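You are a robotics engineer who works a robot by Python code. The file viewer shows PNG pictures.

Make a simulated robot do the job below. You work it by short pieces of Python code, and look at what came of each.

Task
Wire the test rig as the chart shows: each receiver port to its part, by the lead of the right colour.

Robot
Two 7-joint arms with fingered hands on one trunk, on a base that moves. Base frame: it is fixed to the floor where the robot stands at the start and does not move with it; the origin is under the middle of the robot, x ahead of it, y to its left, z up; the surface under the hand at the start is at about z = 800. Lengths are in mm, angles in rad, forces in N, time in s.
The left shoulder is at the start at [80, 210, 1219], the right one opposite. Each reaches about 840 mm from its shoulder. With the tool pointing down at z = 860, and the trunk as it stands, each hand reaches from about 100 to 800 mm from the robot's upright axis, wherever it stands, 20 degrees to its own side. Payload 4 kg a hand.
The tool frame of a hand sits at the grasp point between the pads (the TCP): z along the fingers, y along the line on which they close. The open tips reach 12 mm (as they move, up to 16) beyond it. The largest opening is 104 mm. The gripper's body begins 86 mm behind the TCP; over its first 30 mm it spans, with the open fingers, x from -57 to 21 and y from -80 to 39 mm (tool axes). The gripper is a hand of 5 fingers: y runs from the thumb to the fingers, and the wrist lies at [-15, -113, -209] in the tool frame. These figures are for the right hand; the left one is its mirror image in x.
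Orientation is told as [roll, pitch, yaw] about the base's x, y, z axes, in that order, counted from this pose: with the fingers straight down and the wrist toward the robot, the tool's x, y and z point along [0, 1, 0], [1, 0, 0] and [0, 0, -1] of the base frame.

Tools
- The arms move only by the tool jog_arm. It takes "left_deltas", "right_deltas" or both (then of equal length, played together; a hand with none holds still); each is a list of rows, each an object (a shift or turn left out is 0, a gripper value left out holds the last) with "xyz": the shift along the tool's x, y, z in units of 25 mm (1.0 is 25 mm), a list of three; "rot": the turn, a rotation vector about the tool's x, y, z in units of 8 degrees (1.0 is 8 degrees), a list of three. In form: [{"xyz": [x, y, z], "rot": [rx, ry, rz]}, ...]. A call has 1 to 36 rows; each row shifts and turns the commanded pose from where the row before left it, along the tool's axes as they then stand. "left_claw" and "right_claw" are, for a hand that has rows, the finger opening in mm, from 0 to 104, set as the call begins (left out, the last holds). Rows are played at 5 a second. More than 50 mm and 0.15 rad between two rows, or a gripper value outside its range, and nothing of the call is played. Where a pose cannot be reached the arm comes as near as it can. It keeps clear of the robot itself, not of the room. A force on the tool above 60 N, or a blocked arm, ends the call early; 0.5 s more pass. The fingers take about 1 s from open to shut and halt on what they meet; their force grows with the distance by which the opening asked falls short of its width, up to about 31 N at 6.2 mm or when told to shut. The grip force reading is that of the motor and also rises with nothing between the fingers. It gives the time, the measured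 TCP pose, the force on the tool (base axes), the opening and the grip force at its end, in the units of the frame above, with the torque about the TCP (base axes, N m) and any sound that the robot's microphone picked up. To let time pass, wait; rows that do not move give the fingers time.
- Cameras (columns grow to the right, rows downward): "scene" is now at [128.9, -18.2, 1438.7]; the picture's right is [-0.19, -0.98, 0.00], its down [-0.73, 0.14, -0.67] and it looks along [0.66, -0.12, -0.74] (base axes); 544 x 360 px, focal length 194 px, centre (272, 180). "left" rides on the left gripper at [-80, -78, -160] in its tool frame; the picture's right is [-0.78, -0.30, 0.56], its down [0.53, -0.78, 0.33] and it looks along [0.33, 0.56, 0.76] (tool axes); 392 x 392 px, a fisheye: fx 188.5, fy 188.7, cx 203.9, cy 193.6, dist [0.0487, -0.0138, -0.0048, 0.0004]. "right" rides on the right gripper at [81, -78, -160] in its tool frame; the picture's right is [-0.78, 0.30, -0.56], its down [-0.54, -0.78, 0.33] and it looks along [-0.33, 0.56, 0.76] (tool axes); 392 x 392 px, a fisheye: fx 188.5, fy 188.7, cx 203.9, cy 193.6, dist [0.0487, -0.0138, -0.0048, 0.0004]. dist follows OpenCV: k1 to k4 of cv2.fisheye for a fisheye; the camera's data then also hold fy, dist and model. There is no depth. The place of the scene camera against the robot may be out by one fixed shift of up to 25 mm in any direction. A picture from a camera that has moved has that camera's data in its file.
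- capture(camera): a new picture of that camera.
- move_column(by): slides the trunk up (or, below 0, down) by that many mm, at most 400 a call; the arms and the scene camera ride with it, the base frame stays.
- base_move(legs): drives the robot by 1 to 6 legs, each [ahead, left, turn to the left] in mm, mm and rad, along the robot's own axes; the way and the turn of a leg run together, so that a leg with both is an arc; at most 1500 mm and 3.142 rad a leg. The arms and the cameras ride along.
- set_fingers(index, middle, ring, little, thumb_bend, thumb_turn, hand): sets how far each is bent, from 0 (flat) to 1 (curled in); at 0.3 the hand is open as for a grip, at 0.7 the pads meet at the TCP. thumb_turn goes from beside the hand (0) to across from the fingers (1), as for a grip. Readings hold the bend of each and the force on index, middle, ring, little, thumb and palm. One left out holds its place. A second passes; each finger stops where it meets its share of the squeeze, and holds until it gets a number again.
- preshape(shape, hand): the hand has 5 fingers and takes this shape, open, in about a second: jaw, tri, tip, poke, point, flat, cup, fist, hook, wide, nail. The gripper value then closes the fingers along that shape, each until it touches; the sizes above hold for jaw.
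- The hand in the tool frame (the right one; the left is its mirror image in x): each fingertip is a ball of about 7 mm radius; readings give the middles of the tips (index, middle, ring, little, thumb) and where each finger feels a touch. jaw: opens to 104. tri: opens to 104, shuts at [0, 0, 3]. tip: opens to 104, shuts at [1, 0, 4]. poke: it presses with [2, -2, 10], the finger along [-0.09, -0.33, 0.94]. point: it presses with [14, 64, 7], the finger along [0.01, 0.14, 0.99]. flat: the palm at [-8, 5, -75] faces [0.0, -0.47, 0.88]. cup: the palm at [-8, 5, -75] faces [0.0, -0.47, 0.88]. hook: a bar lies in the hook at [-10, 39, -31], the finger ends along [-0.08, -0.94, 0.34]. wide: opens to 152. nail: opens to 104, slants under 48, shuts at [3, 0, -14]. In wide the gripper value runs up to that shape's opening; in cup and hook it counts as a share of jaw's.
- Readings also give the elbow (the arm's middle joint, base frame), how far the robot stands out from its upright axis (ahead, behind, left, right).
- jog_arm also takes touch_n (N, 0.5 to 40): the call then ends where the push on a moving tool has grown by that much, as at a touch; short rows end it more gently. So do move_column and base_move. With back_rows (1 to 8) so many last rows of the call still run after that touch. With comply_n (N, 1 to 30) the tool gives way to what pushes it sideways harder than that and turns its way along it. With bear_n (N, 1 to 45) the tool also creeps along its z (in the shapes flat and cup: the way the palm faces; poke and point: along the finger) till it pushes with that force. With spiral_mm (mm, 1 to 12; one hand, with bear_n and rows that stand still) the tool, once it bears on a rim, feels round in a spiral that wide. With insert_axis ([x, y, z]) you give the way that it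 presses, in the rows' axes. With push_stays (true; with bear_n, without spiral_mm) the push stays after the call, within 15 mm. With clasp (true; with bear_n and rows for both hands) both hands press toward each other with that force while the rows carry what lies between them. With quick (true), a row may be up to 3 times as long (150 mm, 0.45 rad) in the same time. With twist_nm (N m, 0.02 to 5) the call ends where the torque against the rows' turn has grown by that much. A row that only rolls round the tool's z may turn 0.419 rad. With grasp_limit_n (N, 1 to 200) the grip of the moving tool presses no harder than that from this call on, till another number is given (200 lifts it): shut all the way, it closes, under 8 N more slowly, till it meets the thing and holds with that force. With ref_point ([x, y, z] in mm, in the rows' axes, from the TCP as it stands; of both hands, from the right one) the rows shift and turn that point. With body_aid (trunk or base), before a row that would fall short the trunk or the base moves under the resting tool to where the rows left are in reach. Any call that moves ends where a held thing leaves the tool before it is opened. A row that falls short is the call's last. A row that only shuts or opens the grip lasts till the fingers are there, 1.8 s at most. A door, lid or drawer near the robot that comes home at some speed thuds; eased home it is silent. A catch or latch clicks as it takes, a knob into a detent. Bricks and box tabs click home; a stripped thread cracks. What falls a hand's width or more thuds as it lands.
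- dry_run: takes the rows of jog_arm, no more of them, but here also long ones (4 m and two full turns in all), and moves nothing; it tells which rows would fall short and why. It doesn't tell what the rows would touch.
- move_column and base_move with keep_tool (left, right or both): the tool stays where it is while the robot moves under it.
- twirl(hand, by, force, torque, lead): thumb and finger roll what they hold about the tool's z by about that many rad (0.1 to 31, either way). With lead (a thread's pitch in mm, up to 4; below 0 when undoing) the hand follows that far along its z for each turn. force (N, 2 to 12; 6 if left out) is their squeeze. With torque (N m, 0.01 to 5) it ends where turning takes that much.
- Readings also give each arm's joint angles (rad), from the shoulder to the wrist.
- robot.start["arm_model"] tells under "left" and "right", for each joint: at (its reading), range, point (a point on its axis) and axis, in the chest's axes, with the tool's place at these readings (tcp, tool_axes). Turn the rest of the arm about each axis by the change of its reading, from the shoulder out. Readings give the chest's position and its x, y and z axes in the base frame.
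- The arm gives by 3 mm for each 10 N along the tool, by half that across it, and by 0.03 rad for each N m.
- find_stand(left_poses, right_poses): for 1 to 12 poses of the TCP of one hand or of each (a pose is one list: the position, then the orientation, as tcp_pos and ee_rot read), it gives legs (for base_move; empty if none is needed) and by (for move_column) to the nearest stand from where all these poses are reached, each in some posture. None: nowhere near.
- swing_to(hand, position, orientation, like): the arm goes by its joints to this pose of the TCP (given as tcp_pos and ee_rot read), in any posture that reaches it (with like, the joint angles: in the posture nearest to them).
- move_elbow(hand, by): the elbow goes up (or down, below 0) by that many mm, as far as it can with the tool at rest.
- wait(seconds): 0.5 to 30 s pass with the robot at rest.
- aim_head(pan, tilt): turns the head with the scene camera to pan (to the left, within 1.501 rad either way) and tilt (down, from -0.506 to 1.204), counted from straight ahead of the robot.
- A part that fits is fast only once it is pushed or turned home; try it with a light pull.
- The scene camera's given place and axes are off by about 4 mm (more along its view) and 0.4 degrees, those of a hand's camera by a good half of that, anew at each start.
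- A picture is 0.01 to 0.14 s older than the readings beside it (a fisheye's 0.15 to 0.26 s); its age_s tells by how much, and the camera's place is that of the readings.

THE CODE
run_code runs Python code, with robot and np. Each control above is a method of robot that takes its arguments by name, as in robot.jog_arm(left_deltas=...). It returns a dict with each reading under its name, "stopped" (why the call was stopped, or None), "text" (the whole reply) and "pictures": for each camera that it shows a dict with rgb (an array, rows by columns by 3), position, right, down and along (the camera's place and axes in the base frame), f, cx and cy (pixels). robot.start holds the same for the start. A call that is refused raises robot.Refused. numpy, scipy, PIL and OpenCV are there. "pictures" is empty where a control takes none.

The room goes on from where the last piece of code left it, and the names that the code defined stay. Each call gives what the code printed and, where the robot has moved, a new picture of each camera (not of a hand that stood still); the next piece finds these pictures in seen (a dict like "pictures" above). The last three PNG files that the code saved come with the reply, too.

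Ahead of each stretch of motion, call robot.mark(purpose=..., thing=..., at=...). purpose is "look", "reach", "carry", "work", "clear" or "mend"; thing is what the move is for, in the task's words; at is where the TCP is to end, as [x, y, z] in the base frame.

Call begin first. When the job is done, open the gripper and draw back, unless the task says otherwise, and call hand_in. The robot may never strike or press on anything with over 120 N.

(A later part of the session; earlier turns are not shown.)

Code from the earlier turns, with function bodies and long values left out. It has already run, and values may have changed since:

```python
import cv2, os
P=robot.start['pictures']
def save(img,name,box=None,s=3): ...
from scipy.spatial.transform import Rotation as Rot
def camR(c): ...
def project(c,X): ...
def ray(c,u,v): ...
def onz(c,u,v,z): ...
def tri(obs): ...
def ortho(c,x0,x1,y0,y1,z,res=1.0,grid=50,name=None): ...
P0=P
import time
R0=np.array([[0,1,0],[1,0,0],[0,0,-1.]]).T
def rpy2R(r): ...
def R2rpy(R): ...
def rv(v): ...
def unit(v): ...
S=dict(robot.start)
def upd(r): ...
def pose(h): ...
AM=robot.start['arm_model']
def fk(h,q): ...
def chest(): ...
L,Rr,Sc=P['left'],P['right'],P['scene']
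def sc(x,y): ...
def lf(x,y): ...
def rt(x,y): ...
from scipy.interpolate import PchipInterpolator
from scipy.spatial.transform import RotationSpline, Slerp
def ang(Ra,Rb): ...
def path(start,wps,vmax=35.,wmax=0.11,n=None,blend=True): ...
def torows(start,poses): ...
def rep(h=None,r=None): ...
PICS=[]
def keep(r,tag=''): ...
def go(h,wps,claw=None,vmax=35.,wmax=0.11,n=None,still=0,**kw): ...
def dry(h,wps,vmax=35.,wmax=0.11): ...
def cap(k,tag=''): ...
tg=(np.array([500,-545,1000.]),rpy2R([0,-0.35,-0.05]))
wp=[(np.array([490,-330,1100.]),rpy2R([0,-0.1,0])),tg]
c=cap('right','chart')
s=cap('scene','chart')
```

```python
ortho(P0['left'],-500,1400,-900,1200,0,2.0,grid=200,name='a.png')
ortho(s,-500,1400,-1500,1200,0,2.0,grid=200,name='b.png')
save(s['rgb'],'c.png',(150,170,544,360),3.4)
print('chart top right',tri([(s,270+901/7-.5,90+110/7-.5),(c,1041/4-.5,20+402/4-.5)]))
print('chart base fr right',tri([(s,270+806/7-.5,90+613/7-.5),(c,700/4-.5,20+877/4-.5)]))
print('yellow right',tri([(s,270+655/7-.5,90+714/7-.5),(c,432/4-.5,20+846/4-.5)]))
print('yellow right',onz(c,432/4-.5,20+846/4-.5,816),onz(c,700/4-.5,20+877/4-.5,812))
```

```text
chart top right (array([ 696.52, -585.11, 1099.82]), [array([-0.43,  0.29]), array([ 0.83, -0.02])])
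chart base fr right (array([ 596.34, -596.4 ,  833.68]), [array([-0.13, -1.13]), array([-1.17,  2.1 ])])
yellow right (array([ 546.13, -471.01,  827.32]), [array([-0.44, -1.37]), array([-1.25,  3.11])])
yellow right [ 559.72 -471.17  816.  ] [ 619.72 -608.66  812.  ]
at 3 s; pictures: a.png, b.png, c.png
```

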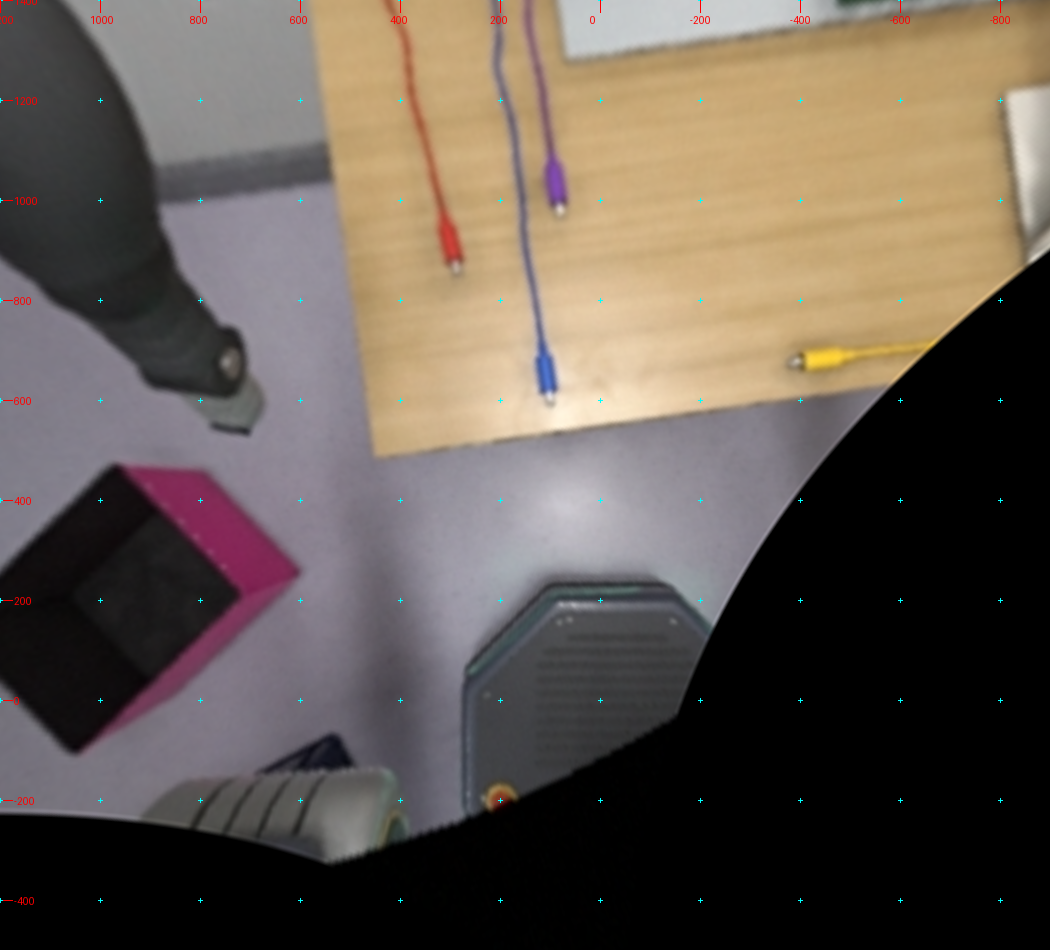

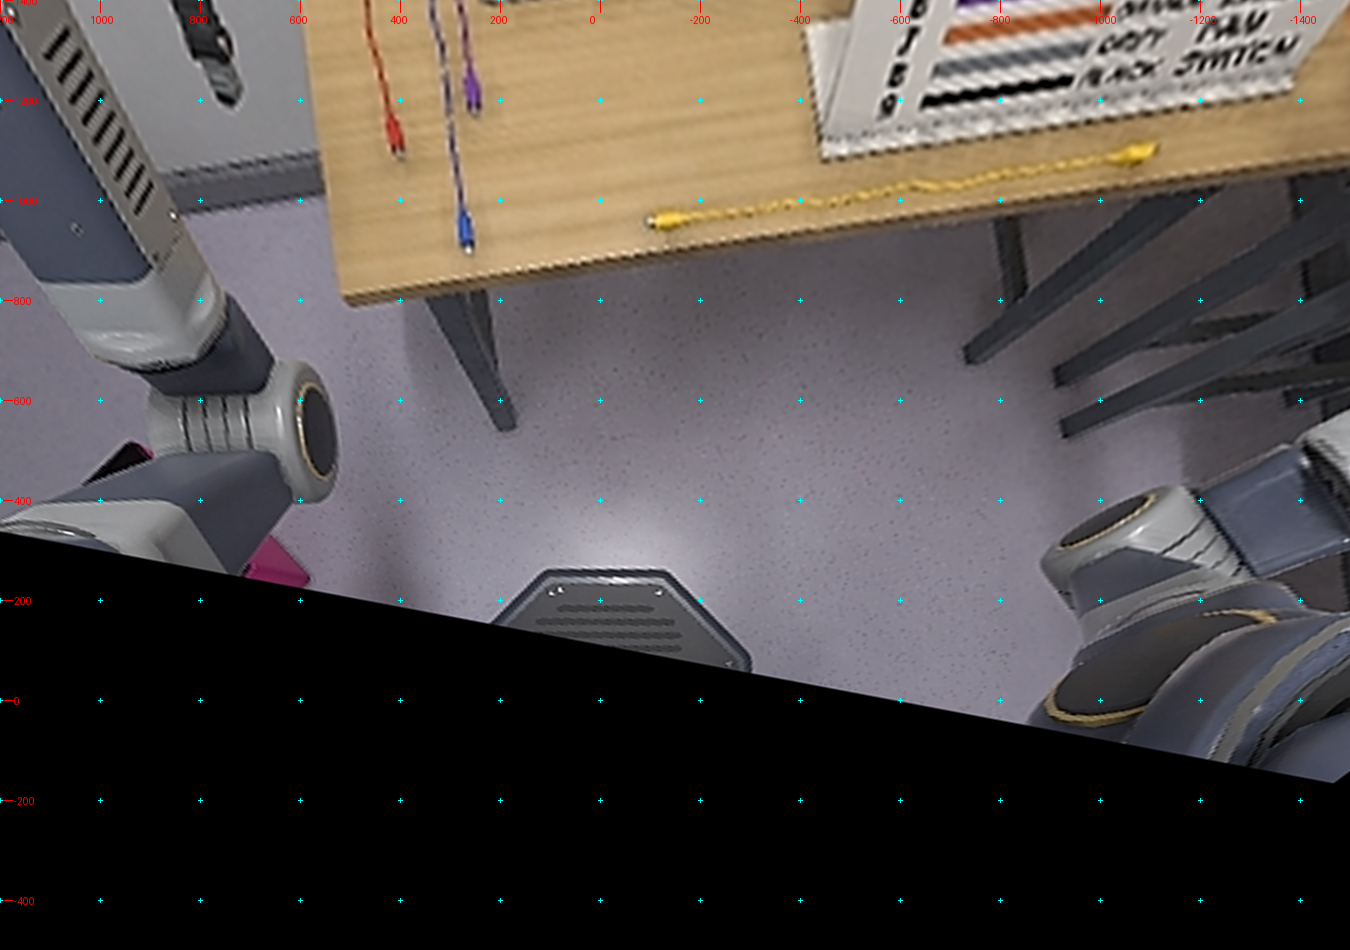

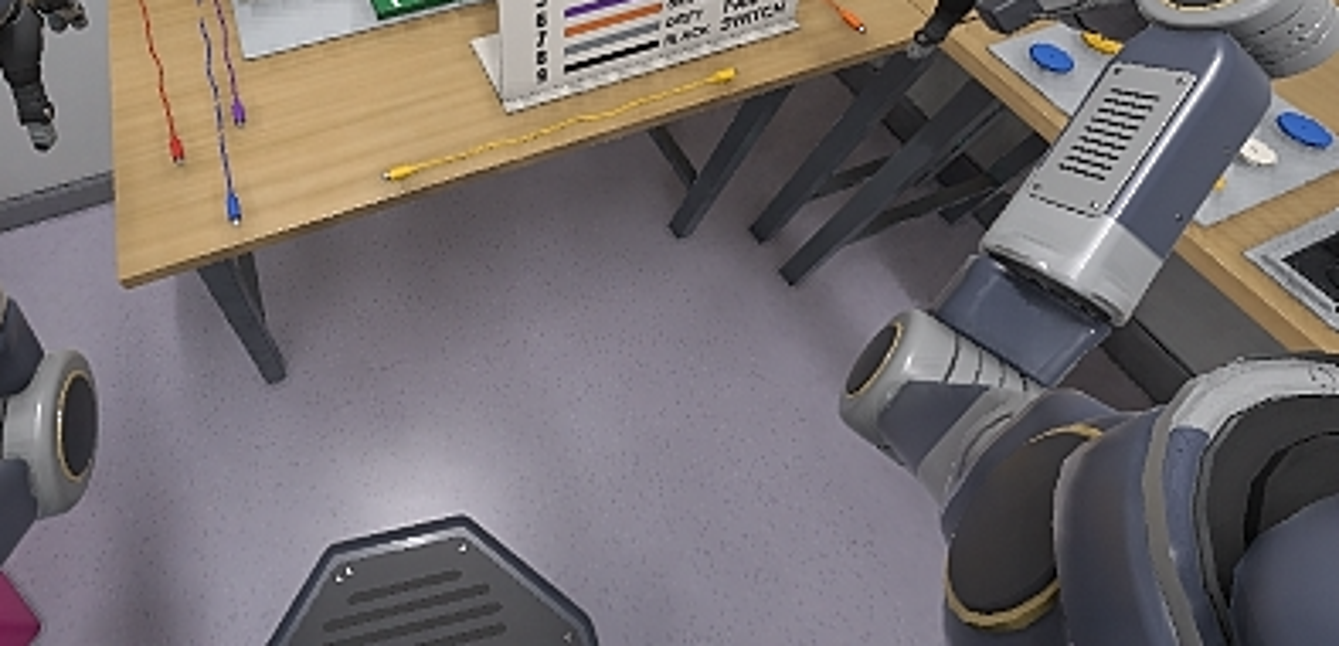

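```python
robot.mark(purpose='reach',thing='the plugs of the leads',at=list(S['left_tcp_pos']))
r=upd(robot.preshape(shape='nail',hand='left'))
print(r['text'])
s2=cap('scene'); l2=cap('left')
save(s2['rgb'],'a.png',(110,130,210,230),8)
save(l2['rgb'],'b.png',(0,100,300,392),3)
```

```text
clock: 4.3
left_tcp_pos: [503.5, 206.9, 1044.7]
left_ee_rot: [-0.001, 0.001, -0.001]
left_ft_force: [-0.6, -0.6, 0.8]
left_torque: [0.02, -0.03, -0.03]
left_grip_width: 103.0
left_finger_force: 0.1
left_shape: nail
left_bend: [0.31, 0.9, 0.92, 0.92, 0.3, 0.97]
left_finger forces: [0.0, 0.1, 0.1, 0.0, 0.1, 0.0]
left_fingertips: [[-0.8, 58.2, 2.7], [8.8, -3.1, -42.8], [24.9, -8.4, -50.1], [36.9, -7.9, -56.5], [-0.2, -58.8, 1.9]]
left_joint angles: [0.073, 0.723, -0.04, 1.925, 0.052, -2.002, 0.003]
left_elbow: [260.4, 226.9, 981.9]
right_tcp_pos: [499.0, -543.5, 999.5]
right_ee_rot: [0.001, -0.353, -0.052]
right_ft_force: [0.2, 0.6, 0.3]
right_torque: [0.0, 0.01, 0.0]
right_grip_width: 104.0
right_finger_force: 0.0
right_shape: jaw
right_bend: [0.3, 0.3, 0.3, 0.3, 0.3, 0.97]
right_finger forces: [0.0, 0.1, 0.1, 0.0, 0.0, 0.0]
right_fingertips: [[5.8, 57.8, 3.2], [-11.0, 59.0, 3.8], [-28.1, 58.7, 0.1], [-42.9, 56.8, -19.0], [-0.2, -59.2, 2.2]]
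right_joint angles: [0.998, 0.691, -0.054, 1.47, 0.759, -1.424, -0.707]
right_elbow: [175.1, -358.2, 975.3]
trunk travel left (down, up): [-594.0, 246.0]
robot x, y, heading: [-0.4, 2.7, 0.004]
stands out: [571.0, 270.0, 278.0, 606.0]
chest position: [2.0, -0.9, 1218.4]
chest axes: [[1.0, 0.0, -0.0024], [0.0, 1.0, 0.0009], [0.0024, -0.0009, 1.0]]
head pan, tilt: [-0.187, 0.836]
at 4 s; pictures: scene, a.png, b.png
```

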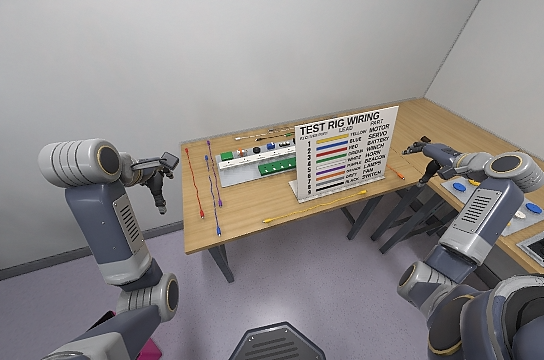

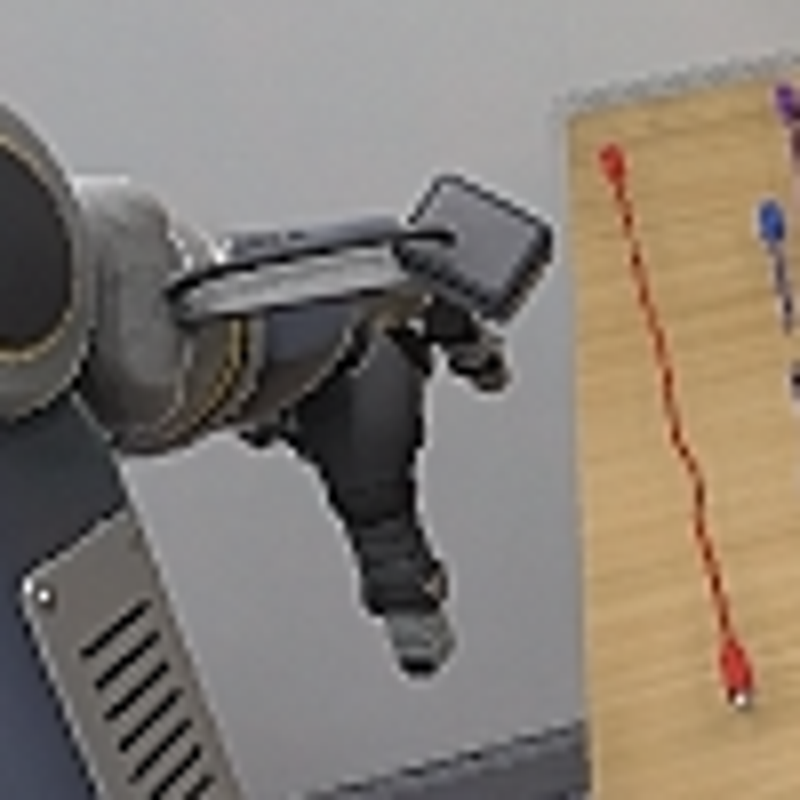

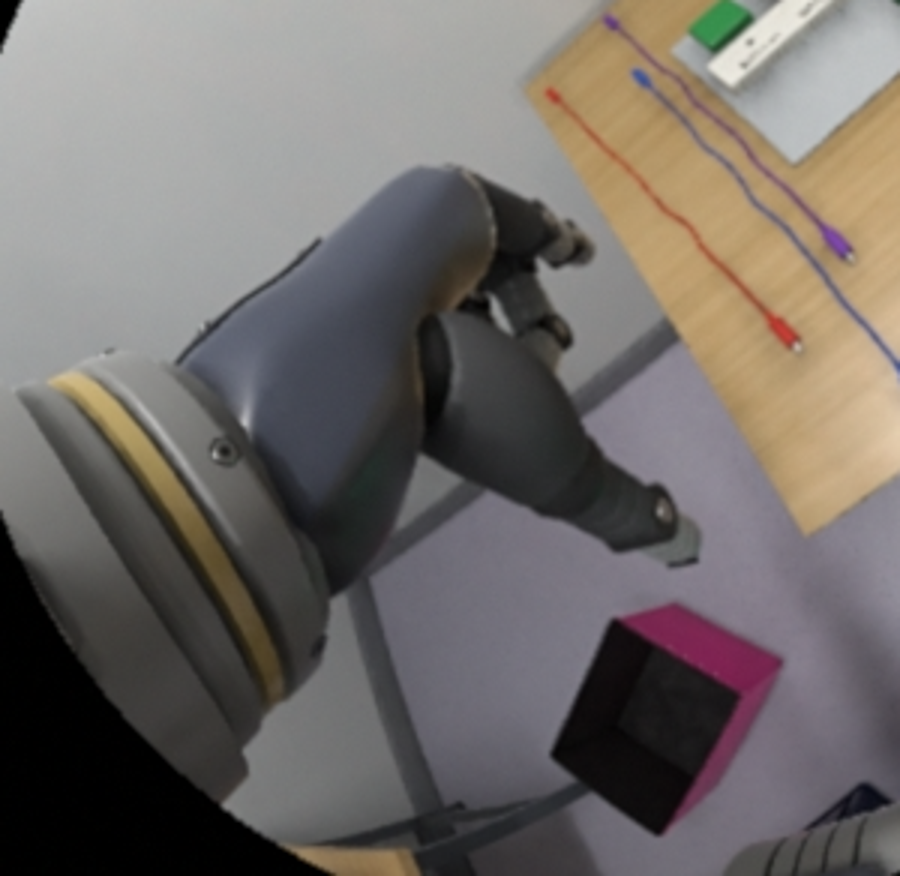

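```python
for h in('left','right'):
    p,R,pts,ax=fk(h,np.zeros(7)); print(h,p,'\n',R,'\n',np.c_[pts,ax])
import scipy; print(scipy.__version__, os.cpu_count())
print([m for m in dir(robot) if not m.startswith('_')])
```

```text
left [  43.47  195.21 -835.3 ] 
 [[ 0.   0.8 -0.6]
 [ 1.  -0.   0. ]
 [-0.  -0.6 -0.8]] 
 [[  76.3   210.3    70.3    -0.      0.      1.  ]
 [  76.5   210.3     0.3    -0.     -1.      0.  ]
 [  76.7   210.24  -89.64   -0.      0.      1.  ]
 [  57.24  210.19 -299.76   -0.     -1.      0.  ]
 [  77.51  210.16 -395.78   -0.      0.      1.  ]
 [  78.1   210.2  -599.77   -0.     -1.      0.  ]
 [  78.31  210.15 -669.78   -0.      0.      1.  ]]
right [  43.5  -195.   -835.15] 
 [[-0.   0.8 -0.6]
 [ 1.  -0.  -0. ]
 [-0.  -0.6 -0.8]] 
 [[  76.3  -209.7    70.4     0.     -0.     -1.  ]
 [  76.5  -209.7     0.4    -0.     -1.      0.  ]
 [  76.73 -209.72  -89.57    0.     -0.     -1.  ]
 [  57.3  -209.83 -299.66    0.     -1.      0.  ]
 [  77.61 -209.9  -395.59    0.     -0.     -1.  ]
 [  78.15 -209.92 -599.61    0.     -1.      0.  ]
 [  78.34 -210.   -669.62    0.     -0.     -1.  ]]
1.16.1 2
['Refused', 'start']
at 4 s; pictures: none, as the robot has not moved
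```

```python
def Rz(a): return rv([0,0,a])
def Ry(a): return rv([0,a,0])
def Rx(a): return rv([a,0,0])
PSI=0.137; TZ=810.
def T2B(u,v,z): return Rz(PSI)@np.array([u,v,z],float)
def B2T(p): return np.asarray(p,float)@Rz(PSI)
SG={'left':1,'right':-1}
RT0={h:fk(h,np.zeros(7))[1] for h in SG}
WT={'left':np.array([15,-113,-209.]),'right':np.array([-15,-113,-209.])}
LIM=np.array(AM['left']['range'])
def zyz(M):
    b=np.arccos(np.clip(M[:,2,2],-1,1)); a=np.arctan2(M[:,1,2],M[:,0,2]); c=np.arctan2(M[:,2,1],-M[:,2,0])
    w=lambda x:(x+np.pi)%(2*np.pi)-np.pi
    return [np.c_[a,b,c],np.c_[w(a+np.pi),-b,w(c+np.pi)]]
_q4=np.linspace(0.14,2.566,400); _e=np.array([-20,0,-300.]); _f=np.array([20,0,-300.])
_d=np.array([np.linalg.norm(_e+Ry(-q)@_f) for q in _q4])
def ik(h,p,R,stand,n=48,marg=0.06):
    """stand=(x,y,heading,chest z); gives joint angles, elbows, shoulder, wrist (base frame)"""
    C=Rz(stand[2]); c=np.array([stand[0],stand[1],stand[3]])+C@np.array([3,0,0]); sg=SG[h]
    Sh=np.array([76.5,210*sg,0]); Wb=p+R@WT[h]; W=C.T@(Wb-c)-Sh; d=np.linalg.norm(W)
    if d>_d[0]-4 or d<_d[-1]: return np.zeros((0,7)),np.zeros((0,3)),c+C@Sh,Wb
    q4=np.interp(-d,-_d,_q4); w0=_e+Ry(-q4)@_f; a=W/d; b=w0/np.linalg.norm(w0)
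    x=np.cross(b,a); Rr_=rv(unit(x)*np.arctan2(np.linalg.norm(x),a@b))
    Rs=Rot.from_rotvec(np.outer(np.linspace(-np.pi,np.pi,n,endpoint=False),a)).as_matrix()@Rr_
    Rw=np.transpose(Rs@Ry(-q4),(0,2,1))@(C.T@R@RT0[h].T)
    E=(Rs@_e+Sh)@C.T+c; Q=[];EE=[]
    for A in zyz(Rs):
        for B in zyz(Rw):
            q=np.c_[sg*A[:,0],-A[:,1],sg*A[:,2],np.full(n,q4),sg*B[:,0],-B[:,1],sg*B[:,2]]
            ok=np.all((q>LIM[:,0]+marg)&(q<LIM[:,1]-marg),1); Q.append(q[ok]); EE.append(E[ok])
    return np.vstack(Q),np.vstack(EE),c+C@Sh,Wb
def curstand():
    b=S['robot x, y, heading']; return (b[0],b[1],b[2],S['chest position'][2])
CH=dict(v0=-680,v1=-272,ub=535,ut=615,zt=1100)
def dchart(X):
    X=B2T(X); a=np.array([CH['ub'],TZ]); b=np.array([CH['ut'],CH['zt']]); uz=X[...,[0,2]]
    t=np.clip((uz-a)@(b-a)/((b-a)@(b-a)),0,1); d=np.linalg.norm(uz-a-t[...,None]*(b-a),axis=-1)
    dv=np.maximum(0,np.maximum(CH['v0']-X[...,1],X[...,1]-CH['v1']))
    return np.hypot(d,dv)-4
def dtable(X):
    X=B2T(X); du=np.maximum(0,465-X[...,0]); dv=np.maximum(0,X[...,1]-170); 
    d1=np.sqrt(du**2+dv**2+np.maximum(0,X[...,2]-TZ)**2)
    d3=np.hypot(np.maximum(0,X[...,1]+850),np.maximum(0,X[...,2]-TZ-50))
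    return np.minimum(np.minimum(d1,d3),1075-X[...,0])
def denv(X): return np.minimum(dchart(X),dtable(X))
def dbody(X,stand):
    Y=(X-np.array([stand[0],stand[1],stand[3]]))@Rz(stand[2])
    lo=np.array([-200,-130,-330]); hi=np.array([90,130,330])
    return np.linalg.norm(np.maximum(0,np.maximum(lo-Y,Y-hi)),axis=-1)
def armclear(h,p,R,E,Sh,W,stand):
    t=np.linspace(0,1,9)[None,:,None]
    U=Sh+(E[:,None]-Sh)*t; F=E[:,None]+(W-E[:,None])*t
    cl=np.minimum(denv(U).min(1)-60,denv(F).min(1)-58)
    bd=np.minimum(dbody(U[:,5:],stand).min(1),dbody(F,stand).min(1))-55
    return np.minimum(cl,bd+20)
def handclear(h,p,R):
    m=-SG[h]
    pts=np.array([[-15*m,-113,-209,56],[-15*m,-70,-153,45],[-15*m,-30,-105,45],[-15*m,5,-65,42],[81*m,-82,-166,32],[40*m,-90,-175,25]])
    X=p+pts[:,:3]@R.T
    return (np.minimum(dchart(X),1075-B2T(X)[:,0])-pts[:,3]).min()
DN=np.array([0,0,-1.])
def ptool(h,al): return np.array([SG[h]*np.cos(al),0,np.sin(al)])
def frame(a,b):
    a=unit(a); b=unit(b-a*(a@b)); return np.c_[a,b,np.cross(a,b)]
def pickR(h,pin,al):
    pin=unit([pin[0],pin[1],0]); z=np.cos(al)*DN+np.sin(al)*pin
    return frame(pin,z)@frame(ptool(h,al),np.array([0,0,1.])).T
def insR(pt,phi):
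    """plug axis pt (tool axes) straight down, closing line at heading phi (table frame)"""
    return frame(DN,np.array([np.cos(phi+PSI),np.sin(phi+PSI),0]))@frame(np.array(pt,float),np.array([0,1.,0])).T
def best(h,p,R,stand,n=36):
    q,E,Sh,W=ik(h,p,R,stand,n)
    if not len(q): return -999,None,None
    cl=np.minimum(armclear(h,p,R,E,Sh,W,stand),handclear(h,p,R)); i=np.argmax(cl)
    return cl[i],q[i],E[i]
def tstand(u,v,hd,z): b=T2B(u,v,0); return (b[0],b[1],PSI+hd,z)
for h in SG:
    p,R=pose(h); q,E,_,_=ik(h,p,R,curstand(),360,-0.02); i=np.argmin(np.linalg.norm(q-S[h+'_joint angles'],axis=1)); print(q[i],E[i],S[h+'_joint angles'])
PORT={i+1:T2B(747,-193-37*i,833) for i in range(9)}; SOCK={i+1:T2B(832,-43-75*i,833) for i in range(9)}
al=np.radians(50)
for st in [(250,-250,0,1300),(330,-250,0,1300),(330,-250,0,1400),(380,-450,0,1400),(330,-450,0,1350),(350,-100,-0.5,1250),(380,-100,-0.8,1250)]:
    print('stand',st)
    for h in SG:
        for nm,H in(('P',PORT),('S',SOCK)):
            o=[]
            for i in (1,3,5,7,9):
                res=[(best(h,H[i]+[0,0,18],insR(ptool(h,al),np.radians(f)),tstand(*st),24)[0],f) for f in range(-180,180,15)]
                ok=[f for c_,f in res if c_>20]
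                o.append('%s%d:%s'%(nm,i,('%d..%d(%d)'%(min(ok),max(ok),max(res)[0]) if ok else '-')))
            print('  ',h,' '.join(o))
```

```text
[ 0.06  0.73 -0.04  1.91  0.04 -1.99  0.01] [263.12 224.68 981.56] [0.073, 0.723, -0.04, 1.925, 0.052, -2.002, 0.003]
[ 0.99  0.7  -0.05  1.45  0.75 -1.42 -0.71] [ 176.94 -356.22  976.09] [0.998, 0.691, -0.054, 1.47, 0.759, -1.424, -0.707]
stand (250, -250, 0, 1300)
   left P1:-60..45(133) P3:-60..15(133) P5:-60..0(109) P7:-45..-15(84) P9:-30..-30(20)
   left S1:-30..120(133) S3:-30..45(133) S5:-30..15(133) S7:- S9:-
   right P1:-90..-90(29) P3:-120..-105(50) P5:-120..-120(27) P7:- P9:-
   right S1:-45..-15(43) S3:-75..-60(36) S5:- S7:- S9:-
stand (330, -250, 0, 1300)
   left P1:-90..150(133) P3:-90..15(133) P5:-75..0(132) P7:-75..-15(107) P9:-60..-30(74)
   left S1:-45..150(133) S3:-60..120(133) S5:-60..15(133) S7:-30..0(80) S9:-
   right P1:-105..90(78) P3:-135..90(72) P5:-165..105(73) P7:-180..165(64) P9:-180..165(77)
   right S1:-60..45(58) S3:-90..60(68) S5:-135..60(71) S7:-150..45(74) S9:-165..-120(72)
stand (330, -250, 0, 1400)
   left P1:-60..45(133) P3:-60..15(133) P5:-60..0(109) P7:-45..-15(84) P9:-30..-30(23)
   left S1:-30..120(133) S3:-30..45(133) S5:-30..15(131) S7:- S9:-
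   right P1:-90..60(50) P3:45..60(56) P5:30..60(55) P7:-150..60(53) P9:-165..45(48)
   right S1:-15..15(22) S3:15..30(51) S5:15..30(52) S7:-135..15(48) S9:-135..-120(42)
stand (380, -450, 0, 1400)
   left P1:-180..165(133) P3:-180..165(133) P5:-90..150(127) P7:-75..-15(110) P9:-75..-30(92)
   left S1:0..150(133) S3:-30..150(133) S5:-45..120(133) S7:-45..0(101) S9:-30..0(78)
   right P1:30..45(48) P3:30..60(77) P5:30..75(91) P7:30..75(91) P9:30..90(99)
   right S1:- S3:15..15(41) S5:0..45(95) S7:-105..45(98) S9:-135..45(91)
stand (330, -450, 0, 1350)
   left P1:-180..165(133) P3:-75..165(133) P5:-75..150(109) P7:-75..-15(89) P9:-75..-30(69)
   left S1:0..150(133) S3:-30..150(133) S5:-45..120(124) S7:-45..0(71) S9:-30..0(48)
   right P1:45..45(30) P3:30..60(51) P5:30..60(68) P7:45..75(64) P9:30..75(68)
   right S1:- S3:15..15(24) S5:0..45(68) S7:15..45(74) S9:-135..45(91)
stand (350, -100, -0.5, 1250)
   left P1:-180..165(133) P3:-135..15(133) P5:-105..0(132) P7:-90..-15(130) P9:-75..-15(130)
   left S1:-180..165(133) S3:-90..135(133) S5:-90..15(133) S7:-60..15(133) S9:-
   right P1:-135..-60(55) P3:-150..-150(20) P5:-165..-150(41) P7:-150..-135(31) P9:-
   right S1:-75..30(56) S3:-120..-90(42) S5:-135..-135(43) S7:- S9:-
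stand (380, -100, -0.8, 1250)
   left P1:-180..165(133) P3:-180..165(133) P5:-150..135(132) P7:-120..-15(130) P9:-105..-15(130)
   left S1:-180..165(133) S3:-180..165(133) S5:-90..120(133) S7:-75..15(133) S9:-45..15(123)
   right P1:-135..-60(42) P3:- P5:- P7:- P9:-
   right S1:-75..-45(46) S3:-105..-90(30) S5:- S7:- S9:-
at 4 s; pictures: none, as the robot has not moved
```

```python
def tdir(a): return np.array([np.cos(np.radians(a)+PSI),np.sin(np.radians(a)+PSI),0])
tasks={}
for nm,(u,v,a) in dict(purF=(1045,25,2),bluF=(935,50,0),redF=(1015,140,5),whiL=(1020,-115,90),blaL=(980,-230,90),greyL=(1045,-310,90),grnL=(970,-385,90),purN=(640,-10,110),yelL=(500,-125,90)).items():
    tasks[nm]=('left',[(T2B(u,v,817),pickR('left',tdir(a),al))])
for nm,(u,v,a) in dict(whiR=(1020,-530,-90),blaR=(985,-640,-90),greyR=(1045,-725,-90),grnR=(970,-800,-90),oraF=(930,-770,0)).items():
    tasks[nm]=('right',[(T2B(u,v,817),pickR('right',tdir(a),al))])
for i in (1,6,9): tasks['LP%d'%i]=('left',[(PORT[i]+[0,0,18],insR(ptool('left',al),np.radians(f))) for f in(-55,-40,-25)])
for i in (1,4,7,8,9): tasks['LS%d'%i]=('left',[(SOCK[i]+[0,0,18],insR(ptool('left',al),np.radians(f))) for f in(-40,-20,0)])
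for i in (7,9): tasks['RP%d'%i]=('right',[(PORT[i]+[0,0,18],insR(ptool('right',al),np.radians(f))) for f in(40,55,70)])
for i in (3,5,6,9): tasks['RS%d'%i]=('right',[(SOCK[i]+[0,0,18],insR(ptool('right',al),np.radians(f))) for f in(0,20,40)])
print(' '*24,' '.join('%5s'%k for k in tasks))
for st in [(u,v,hd,z) for u in(385,) for v,hd in((-150,-0.4),(-200,-0.2),(-250,0),(-300,-0.2),(-350,0),(-450,0),(-450,0.3),(-550,0.3)) for z in(1260,1320,1380)]:
    o=[max(best(h,p,R,tstand(*st),24)[0] for p,R in L_) for h,L_ in tasks.values()]
    print('%-24s'%str(st),' '.join('%5s'%('%d'%x if x>-900 else '-') for x in o))
```

```text
purF  bluF  redF  whiL  blaL greyL  grnL  purN  yelL  whiR  blaR greyR  grnR  oraF   LP1   LP6   LP9   LS1   LS4   LS7   LS8   LS9   RP7   RP9   RS3   RS5   RS6   RS9
(385, -150, -0.4, 1260)     27    94    57     8    47     -     -    20   -35     -    -5     -     -     -   133    99    99   133   133   133   132     -    41    20    49    52    39     -
(385, -150, -0.4, 1320)     27    94    57     8     -     -     -    20   -28     -     -     -     -     -   133    99    99   133   133   133   101     -    30     6    40    39    31     -
(385, -150, -0.4, 1380)     27    94    57     -     -     -     -    20    -6     -     -     -     -     -   133    99    99   133   133   122     -     -    10     -    26    24     9     -
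(385, -200, -0.2, 1260)     27    94    57     8     -     -     -   -34   -35     8    34     -    26     -   133    99    99   133   133   133   114    30    67    69    64    74    68    19
(385, -200, -0.2, 1320)     27    94    57     -     -     -     -    20   -35     -    42     -     -     -   133    99    99   133   133   133    72     -    79    67    70    85    73     6
(385, -200, -0.2, 1380)     27    94     -     -     -     -     -    20   -15     -     -     -     -     -   133    99    99   133   133   108     -     -    60    39    75    71    54     -
(385, -250, 0, 1260)        27    94    57     8     -     -     -    -5   -35     8    42   -17    54     -   133    99    99   133   133   133    88    19    71    78    76    80    85    57
(385, -250, 0, 1320)        27    94     -     -     -     -     -    20   -35     8    42     -    57     -   133    99    99   133   133   119    56     -    97   103   102   105   112    54
(385, -250, 0, 1380)         -    94     -     -     -     -     -    20   -16     -    42     -     -     -   133    99    83   133   133    74     -     -    99    97   101   101   106    29
(385, -300, -0.2, 1260)     27    94    57     8    47     -     -    20   -35     8    39     -    40    24   133    99    99   133   133   133   127    91    62    72    67    66    78    60
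(385, -300, -0.2, 1320)     27    94     -     8    47     -     -    20   -35     -    42     -    44     -   133    99    99   133   133   133   128    90    72    83    77    71    70    51
(385, -300, -0.2, 1380)      -    94     -     -     -     -     -    20    -8     -     -     -     -     -   133    99    99   133   133   133   107    56    65    66    67    67    75    37
(385, -350, 0, 1260)        27    94     -     8    47     -     -    20   -35     8    42   -17    54    44   133    99    99   133   133   133   105    69    85    77    81    83    82    86
(385, -350, 0, 1320)         -    94     -     8    47     -     -    20   -22     -    42   -17    57    44   133    99    99   133   133   126   102    67    84   101   104   106   107    86
(385, -350, 0, 1380)         -     -     -     -     -     -     -    20    17     -    42     -    57     -   133    99    97   133   133   111    79    40    84   101    98   102   102    78
(385, -450, 0, 1260)         -     -     -     8    47     -    34    20     9     -    42   -17    57    44   133    99    99   133   133   103    93    73    87    93    71    70    86    96
(385, -450, 0, 1320)         -     -     -     8    47     -     -    20    17     -    42     -    57    44   133    99    99   133   133   118   116    95   105   102    85    95   108    96
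(385, -450, 0, 1380)         -     -     -     -     -     -     -    20    61     -     -     -    57    44   133    99    92   133   133   107   106    86   101    94    60   108   101    93
(385, -450, 0.3, 1260)       -     -     -     8    20     -     -    20     1     8    42   -17    57    44   133    99    74   133   133    83    71    51    86    86    88    79    87    96
(385, -450, 0.3, 1320)       -     -     -     -     -     -     -    20    10     8    42   -17    57    44   133    99    68   133   133    74    61    41   121   117   124   116   114    86
(385, -450, 0.3, 1380)       -     -     -     -     -     -     -    20    56     -    42   -17    57    44   133    94    53     -   133    54    42    23   123   121   132   133   114    93
(385, -550, 0.3, 1260)       -     -     -     0    25     -     1    20    65     -    42   -17    57    44   133    83    51     -   132    59    65    50    99   106    73    90   104    96
(385, -550, 0.3, 1320)       -     -     -     -    16     -     -    20    65     -    42   -17    57    44   133    77    54     -   120    61    62    66   123   123   102   124   132    96
(385, -550, 0.3, 1380)       -     -     -     -     -     -     -    20    65     -     -     -    57    44   133    62    50     -   100    52    47    47   123   123    71   133   133    96
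at 4 s; pictures: none, as the robot has not moved
```

```python
def dry1(h,wps,nmax=36):
    st=pose(h); ps=[]
    A=st
    for w,n in wps:
        fr=Slerp([0,1],Rot.from_matrix(np.array([A[1],w[1]])))
        for t in np.linspace(0,1,n+1)[1:]: ps.append((A[0]+(w[0]-A[0])*t,fr(t).as_matrix()))
        A=w
    return robot.dry_run(**{h+'_deltas':torows(st,ps)}),ps
for z in(810,950,1100):
    Rq=rpy2R([0,0,-1.57])
    r,ps=dry1('left',[((np.array([250,0,z*1.]),Rq),6),((np.array([-150,0,z*1.]),Rq),20)])
    print(z,r['text'][:700]); print([k for k in r.keys()])
```

```text
810 left hand would fall short: row 21, 22, 23, 24, 25, 26 (row 21: the arm would meet the robot's body; short by 16.0 mm and 0.0 rad; no clear posture reaches the last pose from here; it does with the base 100.0 mm ahead and 0.0 to the left; with body_aid the robot looks for a place from which the rows are in reach)
left fingertips at the last pose, as now bent (base frame): [[-152.0, -58.0, 806.0], [-142.0, 3.0, 852.0], [-126.0, 8.0, 859.0], [-114.0, 8.0, 865.0], [-151.0, 59.0, 807.0]]
['stopped', 'text', 'left hand would fall short', 'left fingertips at the last pose, as now bent (base frame)', 'pictures']
950 left hand would fall short: row 11, 12, 13, 14, 15, 16, 17, 18, 19, 20, 21, 22, 23, 24, 25, 26 (row 11: the arm would meet the robot's body; short by 10.0 mm and 0.0 rad; no clear posture reaches the last pose from here; it does with the base 100.0 mm ahead and 0.0 to the left; with body_aid the robot looks for a place from which the rows are in reach)
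left fingertips at the last pose, as now bent (base frame): [[-152.0, -58.0, 946.0], [-142.0, 3.0, 992.0], [-126.0, 8.0, 999.0], [-114.0, 8.0, 1005.0], [-151.0, 59.0, 947.0]]
['stopped', 'text', 'left hand would fall short', 'left fingertips at the last pose, as now bent (base frame)', 'pictures']
1100 left hand would fall short: row 12, 13, 14, 15, 16, 17, 18, 19, 20, 21, 22, 23, 24, 25, 26 (row 12: the arm would meet the robot's body; short by 17.0 mm and 0.0 rad; no clear posture reaches the last pose from here; it does with the base 100.0 mm ahead and 0.0 to the left; with body_aid the robot looks for a place from which the rows are in reach)
left fingertips at the last pose, as now bent (base frame): [[-152.0, -58.0, 1096.0], [-142.0, 3.0, 1142.0], [-126.0, 8.0, 1149.0], [-114.0, 8.0, 1155.0], [-151.0, 59.0, 1097.0]]
['stopped', 'text', 'left hand would fall short', 'left fingertips at the last pose, as now bent (base frame)', 'pictures']
at 4 s; pictures: scene
```

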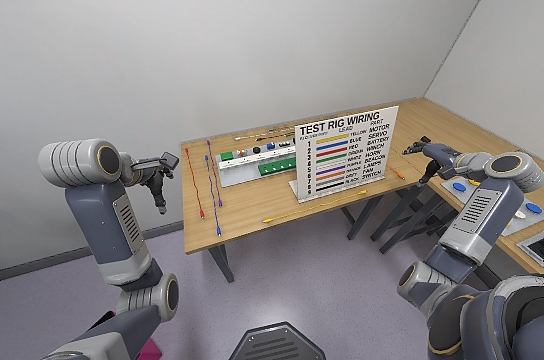

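```python
def dbody(X,stand):
    Y=(X-np.array([stand[0],stand[1],stand[3]]))@Rz(stand[2])
    d=lambda lo,hi: np.linalg.norm(np.maximum(0,np.maximum(np.array(lo)-Y,Y-np.array(hi))),axis=-1)
    return np.minimum(d([-200,-130,-130],[110,130,330]),d([-250,-110,-1200],[-60,110,0]))
def armpts(h,q,stand):
    p,R,pts,ax=fk(h,q); C=Rz(stand[2]); c=np.array([stand[0],stand[1],stand[3]])+C@np.array([3,0,0])
    return C@p+c,C@R,pts@C.T+c
def clear_q(h,q,stand):
    p,R,pts=armpts(h,q,stand)
    tips=p+np.array(S[h+'_fingertips'])@R.T
    return min(armclear(h,p,R,pts[3][None],pts[1],pts[5],stand)[0],handclear(h,p,R),denv(tips).min()-10)
def legs_to(stands,st=None):
    st=st or curstand(); out=[]
    for s_ in stands:
        d=Rz(st[2]).T@np.array([s_[0]-st[0],s_[1]-st[1],0]); dth=s_[2]-st[2]
        if abs(dth)>1e-3:   # twist that ends there
            V=np.array([[np.sin(dth),-(1-np.cos(dth))],[1-np.cos(dth),np.sin(dth)]])/dth; d=np.linalg.solve(V,d[:2])
        out.append([float(d[0]),float(d[1]),float(dth)]); st=s_
    return out
def simlegs(legs,z,st=None,n=8):
    st=np.array(st or curstand()); st[3]=z; res=[]
    for a,l,t in legs:
        for k in range(n):
            st[:2]+=(Rz(st[2]+t/n/2)@np.array([a,l,0])/n)[:2]; st[2]+=t/n
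            res.append([clear_q(h,S[h+'_joint angles'],st) for h in SG])
    return np.array(res).T,st
print(' '*24,' '.join('%5s'%k for k in tasks))
for st in [(420,-230,-0.35,1290),(430,-260,-0.35,1290),(430,-260,-0.25,1290)]:
    o=[max(best(h,p,R,tstand(*st),24)[0] for p,R in L_) for h,L_ in tasks.values()]
    print('%-24s'%str(st),' '.join('%5s'%('%d'%x if x>-900 else '-') for x in o))
lg=legs_to([tstand(420,-240,-0.35,1290)]); print(lg,simlegs(lg,1290,n=12))
```

```text
purF  bluF  redF  whiL  blaL greyL  grnL  purN  yelL  whiR  blaR greyR  grnR  oraF   LP1   LP6   LP9   LS1   LS4   LS7   LS8   LS9   RP7   RP9   RS3   RS5   RS6   RS9
(420, -230, -0.35, 1290)    27    94    57     8    47     -     -    20     1     8    42     -    33     -   133    99    99   133   133   133   133   107    70    76    76    79    85    25
(430, -260, -0.35, 1290)    27    94    57     8    47     -     -    20   -10     8    42     -    52     -   133    99    99   133   133   133   133   119    79    86    74    77    74    48
(430, -260, -0.25, 1290)    27    94    57     8    47     -     -    20   -12     8    42   -17    57     -   133    99    99   133   133   133   131   105    80    88    90    80    96    64
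[[466.8047917754306, -135.49758789319318, -0.21699999999999997]] (array([[88.95, 88.95, 88.95, 88.95, 88.95, 88.95, 88.95, 88.95, 88.95, 88.95, 81.8 , 48.77],
       [93.18, 68.73, 44.81, 31.98, 43.86, 67.12, 77.66, 96.75, 95.59, 92.93, 90.18, 68.68]]), array([ 448.85, -180.39,   -0.21, 1290.  ]))
at 4 s; pictures: none, as the robot has not moved
```

```python
robot.mark(purpose='reach',thing='the purple lead',at=[975,-110,1115])
upd(robot.move_column(by=72)); 
r=upd(robot.base_move(legs=lg)); rep()
r=upd(robot.aim_head(pan=0.15,tilt=1.1))
time.sleep(0.3)
l=cap('left','stand1'); s=cap('scene','stand1'); rr=cap('right','stand1')
save(l['rgb'],'a.png',(150,0,392,392),3)
ortho(l,600,1150,-700,320,833,0.8,name='b.png')
ortho(s,450,1200,-900,320,815,1.0,name='c.png')
```

```text
left p [ 985.6  -94.4 1115.9] rpy [0.001, 0.004, -0.221] F [-0.2, -0.3, 0.9] T [0.01, 0.01, 0.01] w 103.7 gf 0.0 ff [0.1, 0.0, 0.1, 0.0, 0.0, 0.0] elb [751.8, -26.3, 1051.7] q [0.073, 0.723, -0.04, 1.925, 0.052, -2.002, 0.003]
right p [ 817.5 -825.9 1072.6] rpy [0.001, -0.352, -0.271] F [0.3, 0.2, 0.1] T [0.0, 0.01, -0.01] w 104.0 gf 0.0 ff [0.0, 0.1, 0.0, 0.0, 0.0, 0.1] elb [538.9, -575.4, 1049.5] q [1.009, 0.693, -0.07, 1.47, 0.766, -1.422, -0.698]
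stopped None clock 9.4 chest [451.9, -188.4, 1291.6] base [446.5, -188.1, -0.22]
at 11 s; pictures: scene, right, left, a.png, b.png, c.png
```

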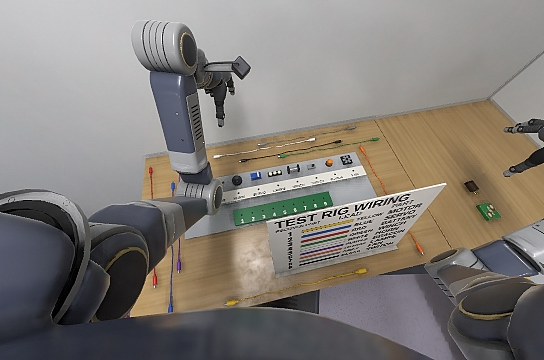

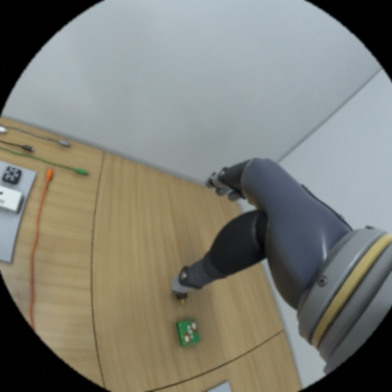

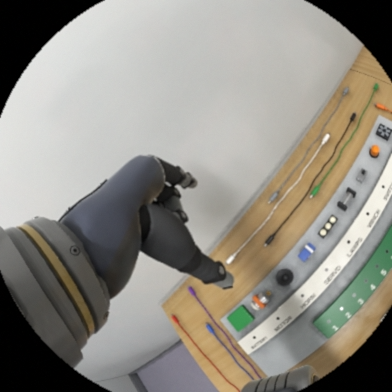

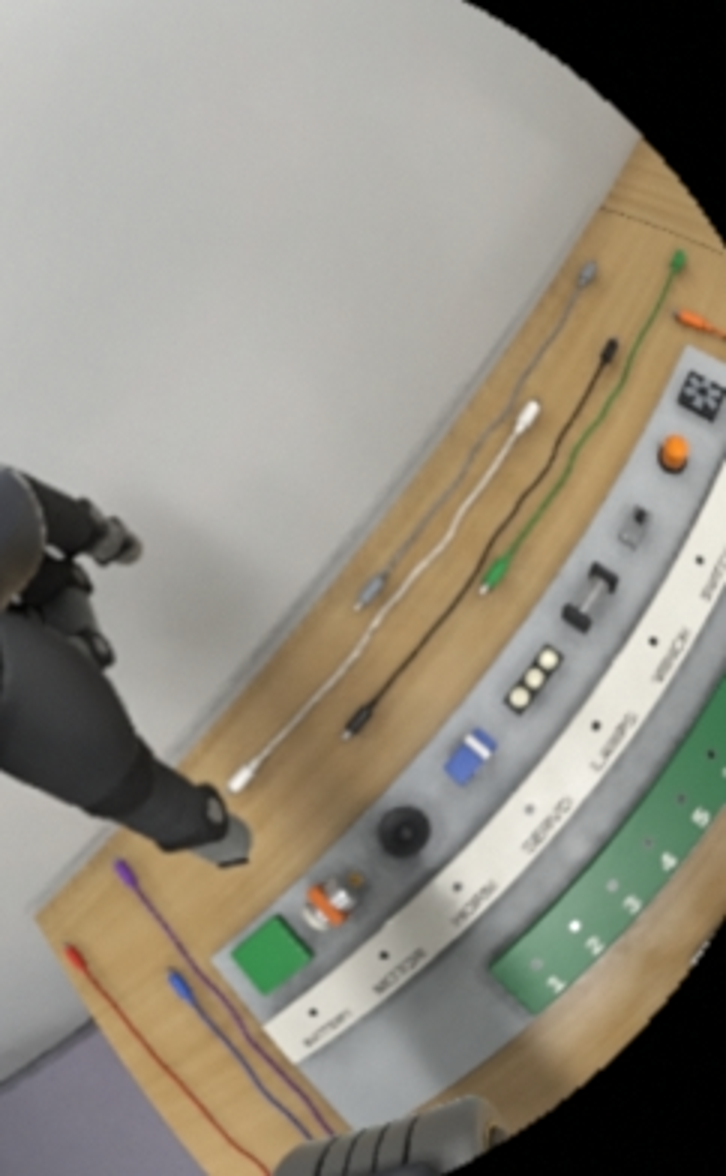

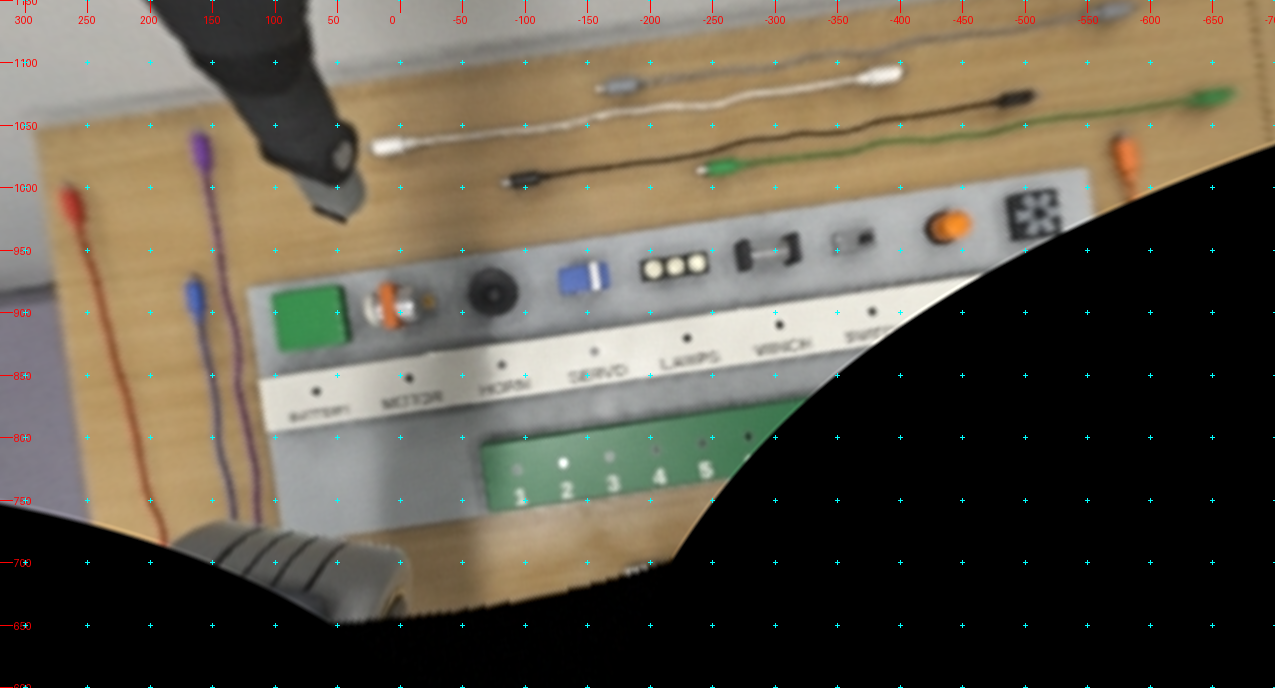

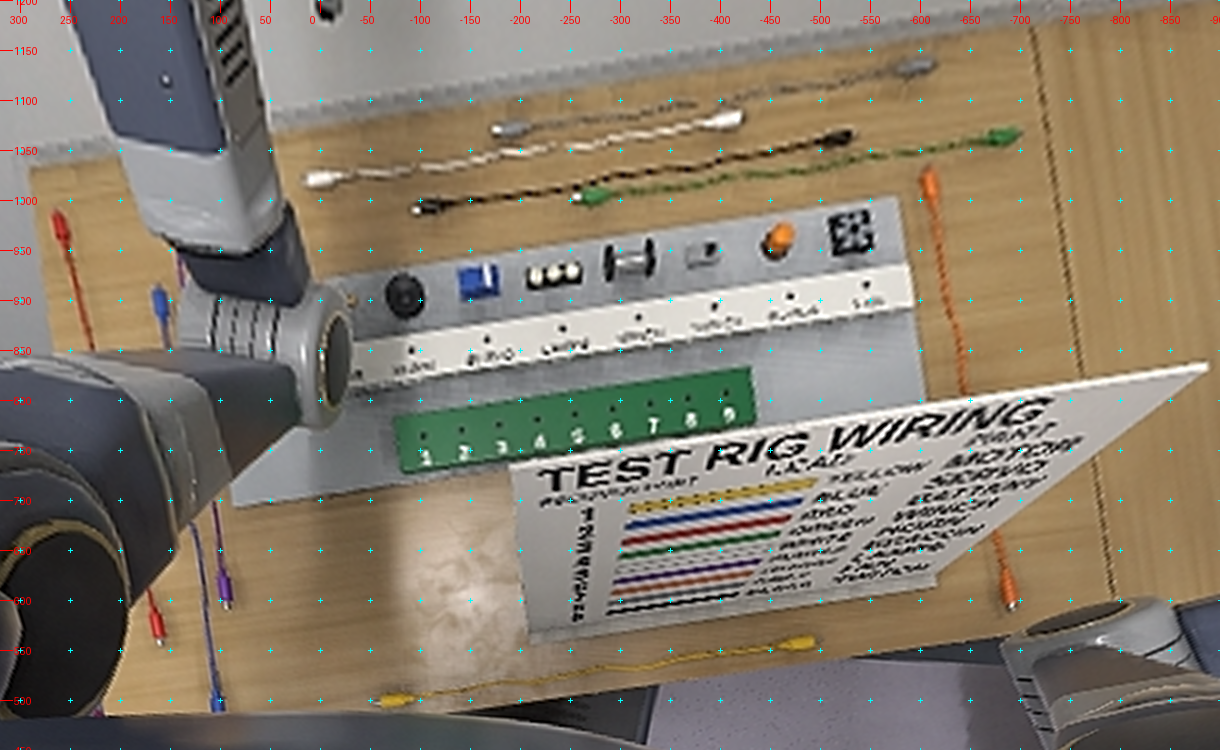

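```python
from scipy.optimize import least_squares
from scipy import ndimage as ndi
def capavg(k,tag='',n=4):
    ims=[];poss=[]
    for i in range(n):
        v=robot.capture(camera=k)['pictures'][k]; ims.append(v['rgb'].astype(np.float32)); poss.append([v[a] for a in('position','right','down','along')])
    v=dict(v); v['rgb']=np.clip(np.mean(ims,0)+.5,0,255).astype(np.uint8); v['flt']=np.mean(ims,0)
    for a,b in zip(('position','right','down','along'),np.mean(poss,0)): v[a]=b
    keep({'pictures':{k:v}},tag); return PICS[-1]
t0=time.time(); l=capavg('left','stand1'); s=capavg('scene','stand1'); print(time.time()-t0)
print(np.std(l['flt']-PICS[-5]['rgb']),[ (p_['cam'],p_['tag']) for p_ in PICS])
CAL={k:np.zeros(6) for k in('left','right','scene')}
def cor(c,cal=None):
    d=CAL[c['cam']] if cal is None else cal
    M=camR(c); U,_,V=np.linalg.svd(M); M=U@V
    o=dict(c); o['position']=np.array(c['position'])+M.T@d[:3]; M2=rv(d[3:]).T@M
    o['right'],o['down'],o['along']=M2
    return o
def patch(c,X,half=12,res=0.25,psi=None,ax=None):
    n=int(2*half/res)+1; g=np.linspace(half,-half,n); A,B=np.meshgrid(g,g,indexing='ij')
    e1,e2=ax if ax is not None else (Rz(PSI)[:,0],Rz(PSI)[:,1])
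    W=X+A[...,None]*e1+B[...,None]*e2; uv=project(c,W).astype(np.float32)
    src=c['flt'] if 'flt' in c else c['rgb'].astype(np.float32)
    return cv2.remap(src,uv[...,0],uv[...,1],cv2.INTER_CUBIC),W,uv
def findhole(c,X,search=7,res=0.4,sign=1):
    im,W,uv=patch(c,X,search+8,res); g=im.mean(2)
    if uv.min()<2 or uv[...,0].max()>c['rgb'].shape[1]-3 or uv[...,1].max()>c['rgb'].shape[0]-3: return None
    d=sign*(ndi.gaussian_filter(g,4.5/res)-ndi.gaussian_filter(g,1.6/res))
    dist=np.linalg.norm(W-X,axis=-1); d2=np.where(dist<search,d,-1e3); i=np.unravel_index(np.argmax(d2),d.shape)
    Y=W[i]
    for it in range(4):
        rr_=np.linalg.norm(W-Y,axis=-1); bg=np.median(g[(rr_>6)&(rr_<8)]); w=sign*(bg-g); pk=w[rr_<3].max()
        w=np.clip(w-0.35*pk,0,None)*(rr_<6.5)
        if w.sum()<=0: return None
        Y=(W*w[...,None]).sum((0,1))/w.sum()
    return project(c,Y),Y,pk/bg
def sheet(ims,cols,name,s=1):
    h=max(i.shape[0] for i in ims); w=max(i.shape[1] for i in ims); rows=-(-len(ims)//cols)
    A=np.zeros((rows*(h+2),cols*(w+2),3),np.uint8)
    for k,i in enumerate(ims): A[(k//cols)*(h+2):(k//cols)*(h+2)+i.shape[0],(k%cols)*(w+2):(k%cols)*(w+2)+i.shape[1]]=np.clip(i,0,255)
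    save(A,name,None,s)
for nm,c_,guess in [('S',l,[(837+10.65*i,67-74.1*i) for i in range(7)]),('P',l,[(774+5.3*i,-94-37*i) for i in range(6)])]:
    for i,(x,y) in enumerate(guess):
        f=findhole(c_,np.array([x,y,833.]),sign=-1 if (nm,i)==('P',1) else 1)
        print(nm,i+1,f, B2T(f[1]) if f else None)
```

```text
2.3351945877075195
0.8869325 [('scene', 'start'), ('right', 'start'), ('left', 'start'), ('right', 'chart'), ('scene', 'chart'), ('scene', ''), ('left', ''), ('left', 'stand1'), ('scene', 'stand1'), ('right', 'stand1'), ('left', 'stand1'), ('scene', 'stand1')]
S 1 (array([253.91, 337.02]), array([837.09,  67.21, 833.  ]), np.float32(0.61356175)) [838.43 -47.75 833.  ]
S 2 (array([277.56, 317.98]), array([847.63,  -7.12, 833.  ]), np.float32(0.658498)) [ 838.72 -122.82  833.  ]
S 3 (array([301.89, 295.29]), array([858.44, -80.9 , 833.  ]), np.float32(0.4984153)) [ 839.34 -197.38  833.  ]
S 4 (array([325.99, 269.35]), array([ 869.16, -155.15,  833.  ]), np.float32(0.32255468)) [ 839.82 -272.4   833.  ]
S 5 (array([348.22, 241.48]), array([ 879.8 , -229.39,  833.  ]), np.float32(0.6970979)) [ 840.23 -347.39  833.  ]
S 6 (array([367.29, 213.34]), array([ 890.41, -303.36,  833.  ]), np.float32(0.71639264)) [ 840.64 -422.13  833.  ]
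S 7 None None
P 1 (array([327.31, 327.38]), array([763.48, -83.82, 833.  ]), np.float32(0.064081736)) [ 744.87 -187.3   833.  ]
P 2 (array([341.13, 308.18]), array([ 780.03, -130.32,  833.  ]), np.float32(0.8879199)) [ 754.92 -235.63  833.  ]
P 3 (array([361.77, 293.45]), array([ 774.54, -182.02,  833.  ]), np.float32(0.029939605)) [ 742.42 -286.09  833.  ]
P 4 (array([367.13, 279.09]), array([ 790.08, -208.77,  833.  ]), np.float32(0.036621634)) [ 754.17 -314.72  833.  ]
P 5 (array([376.63, 265.75]), array([ 795.75, -241.68,  833.  ]), np.float32(0.15369508)) [ 755.29 -348.09  833.  ]
P 6 None None
at 11 s; pictures: none, as the robot has not moved
```

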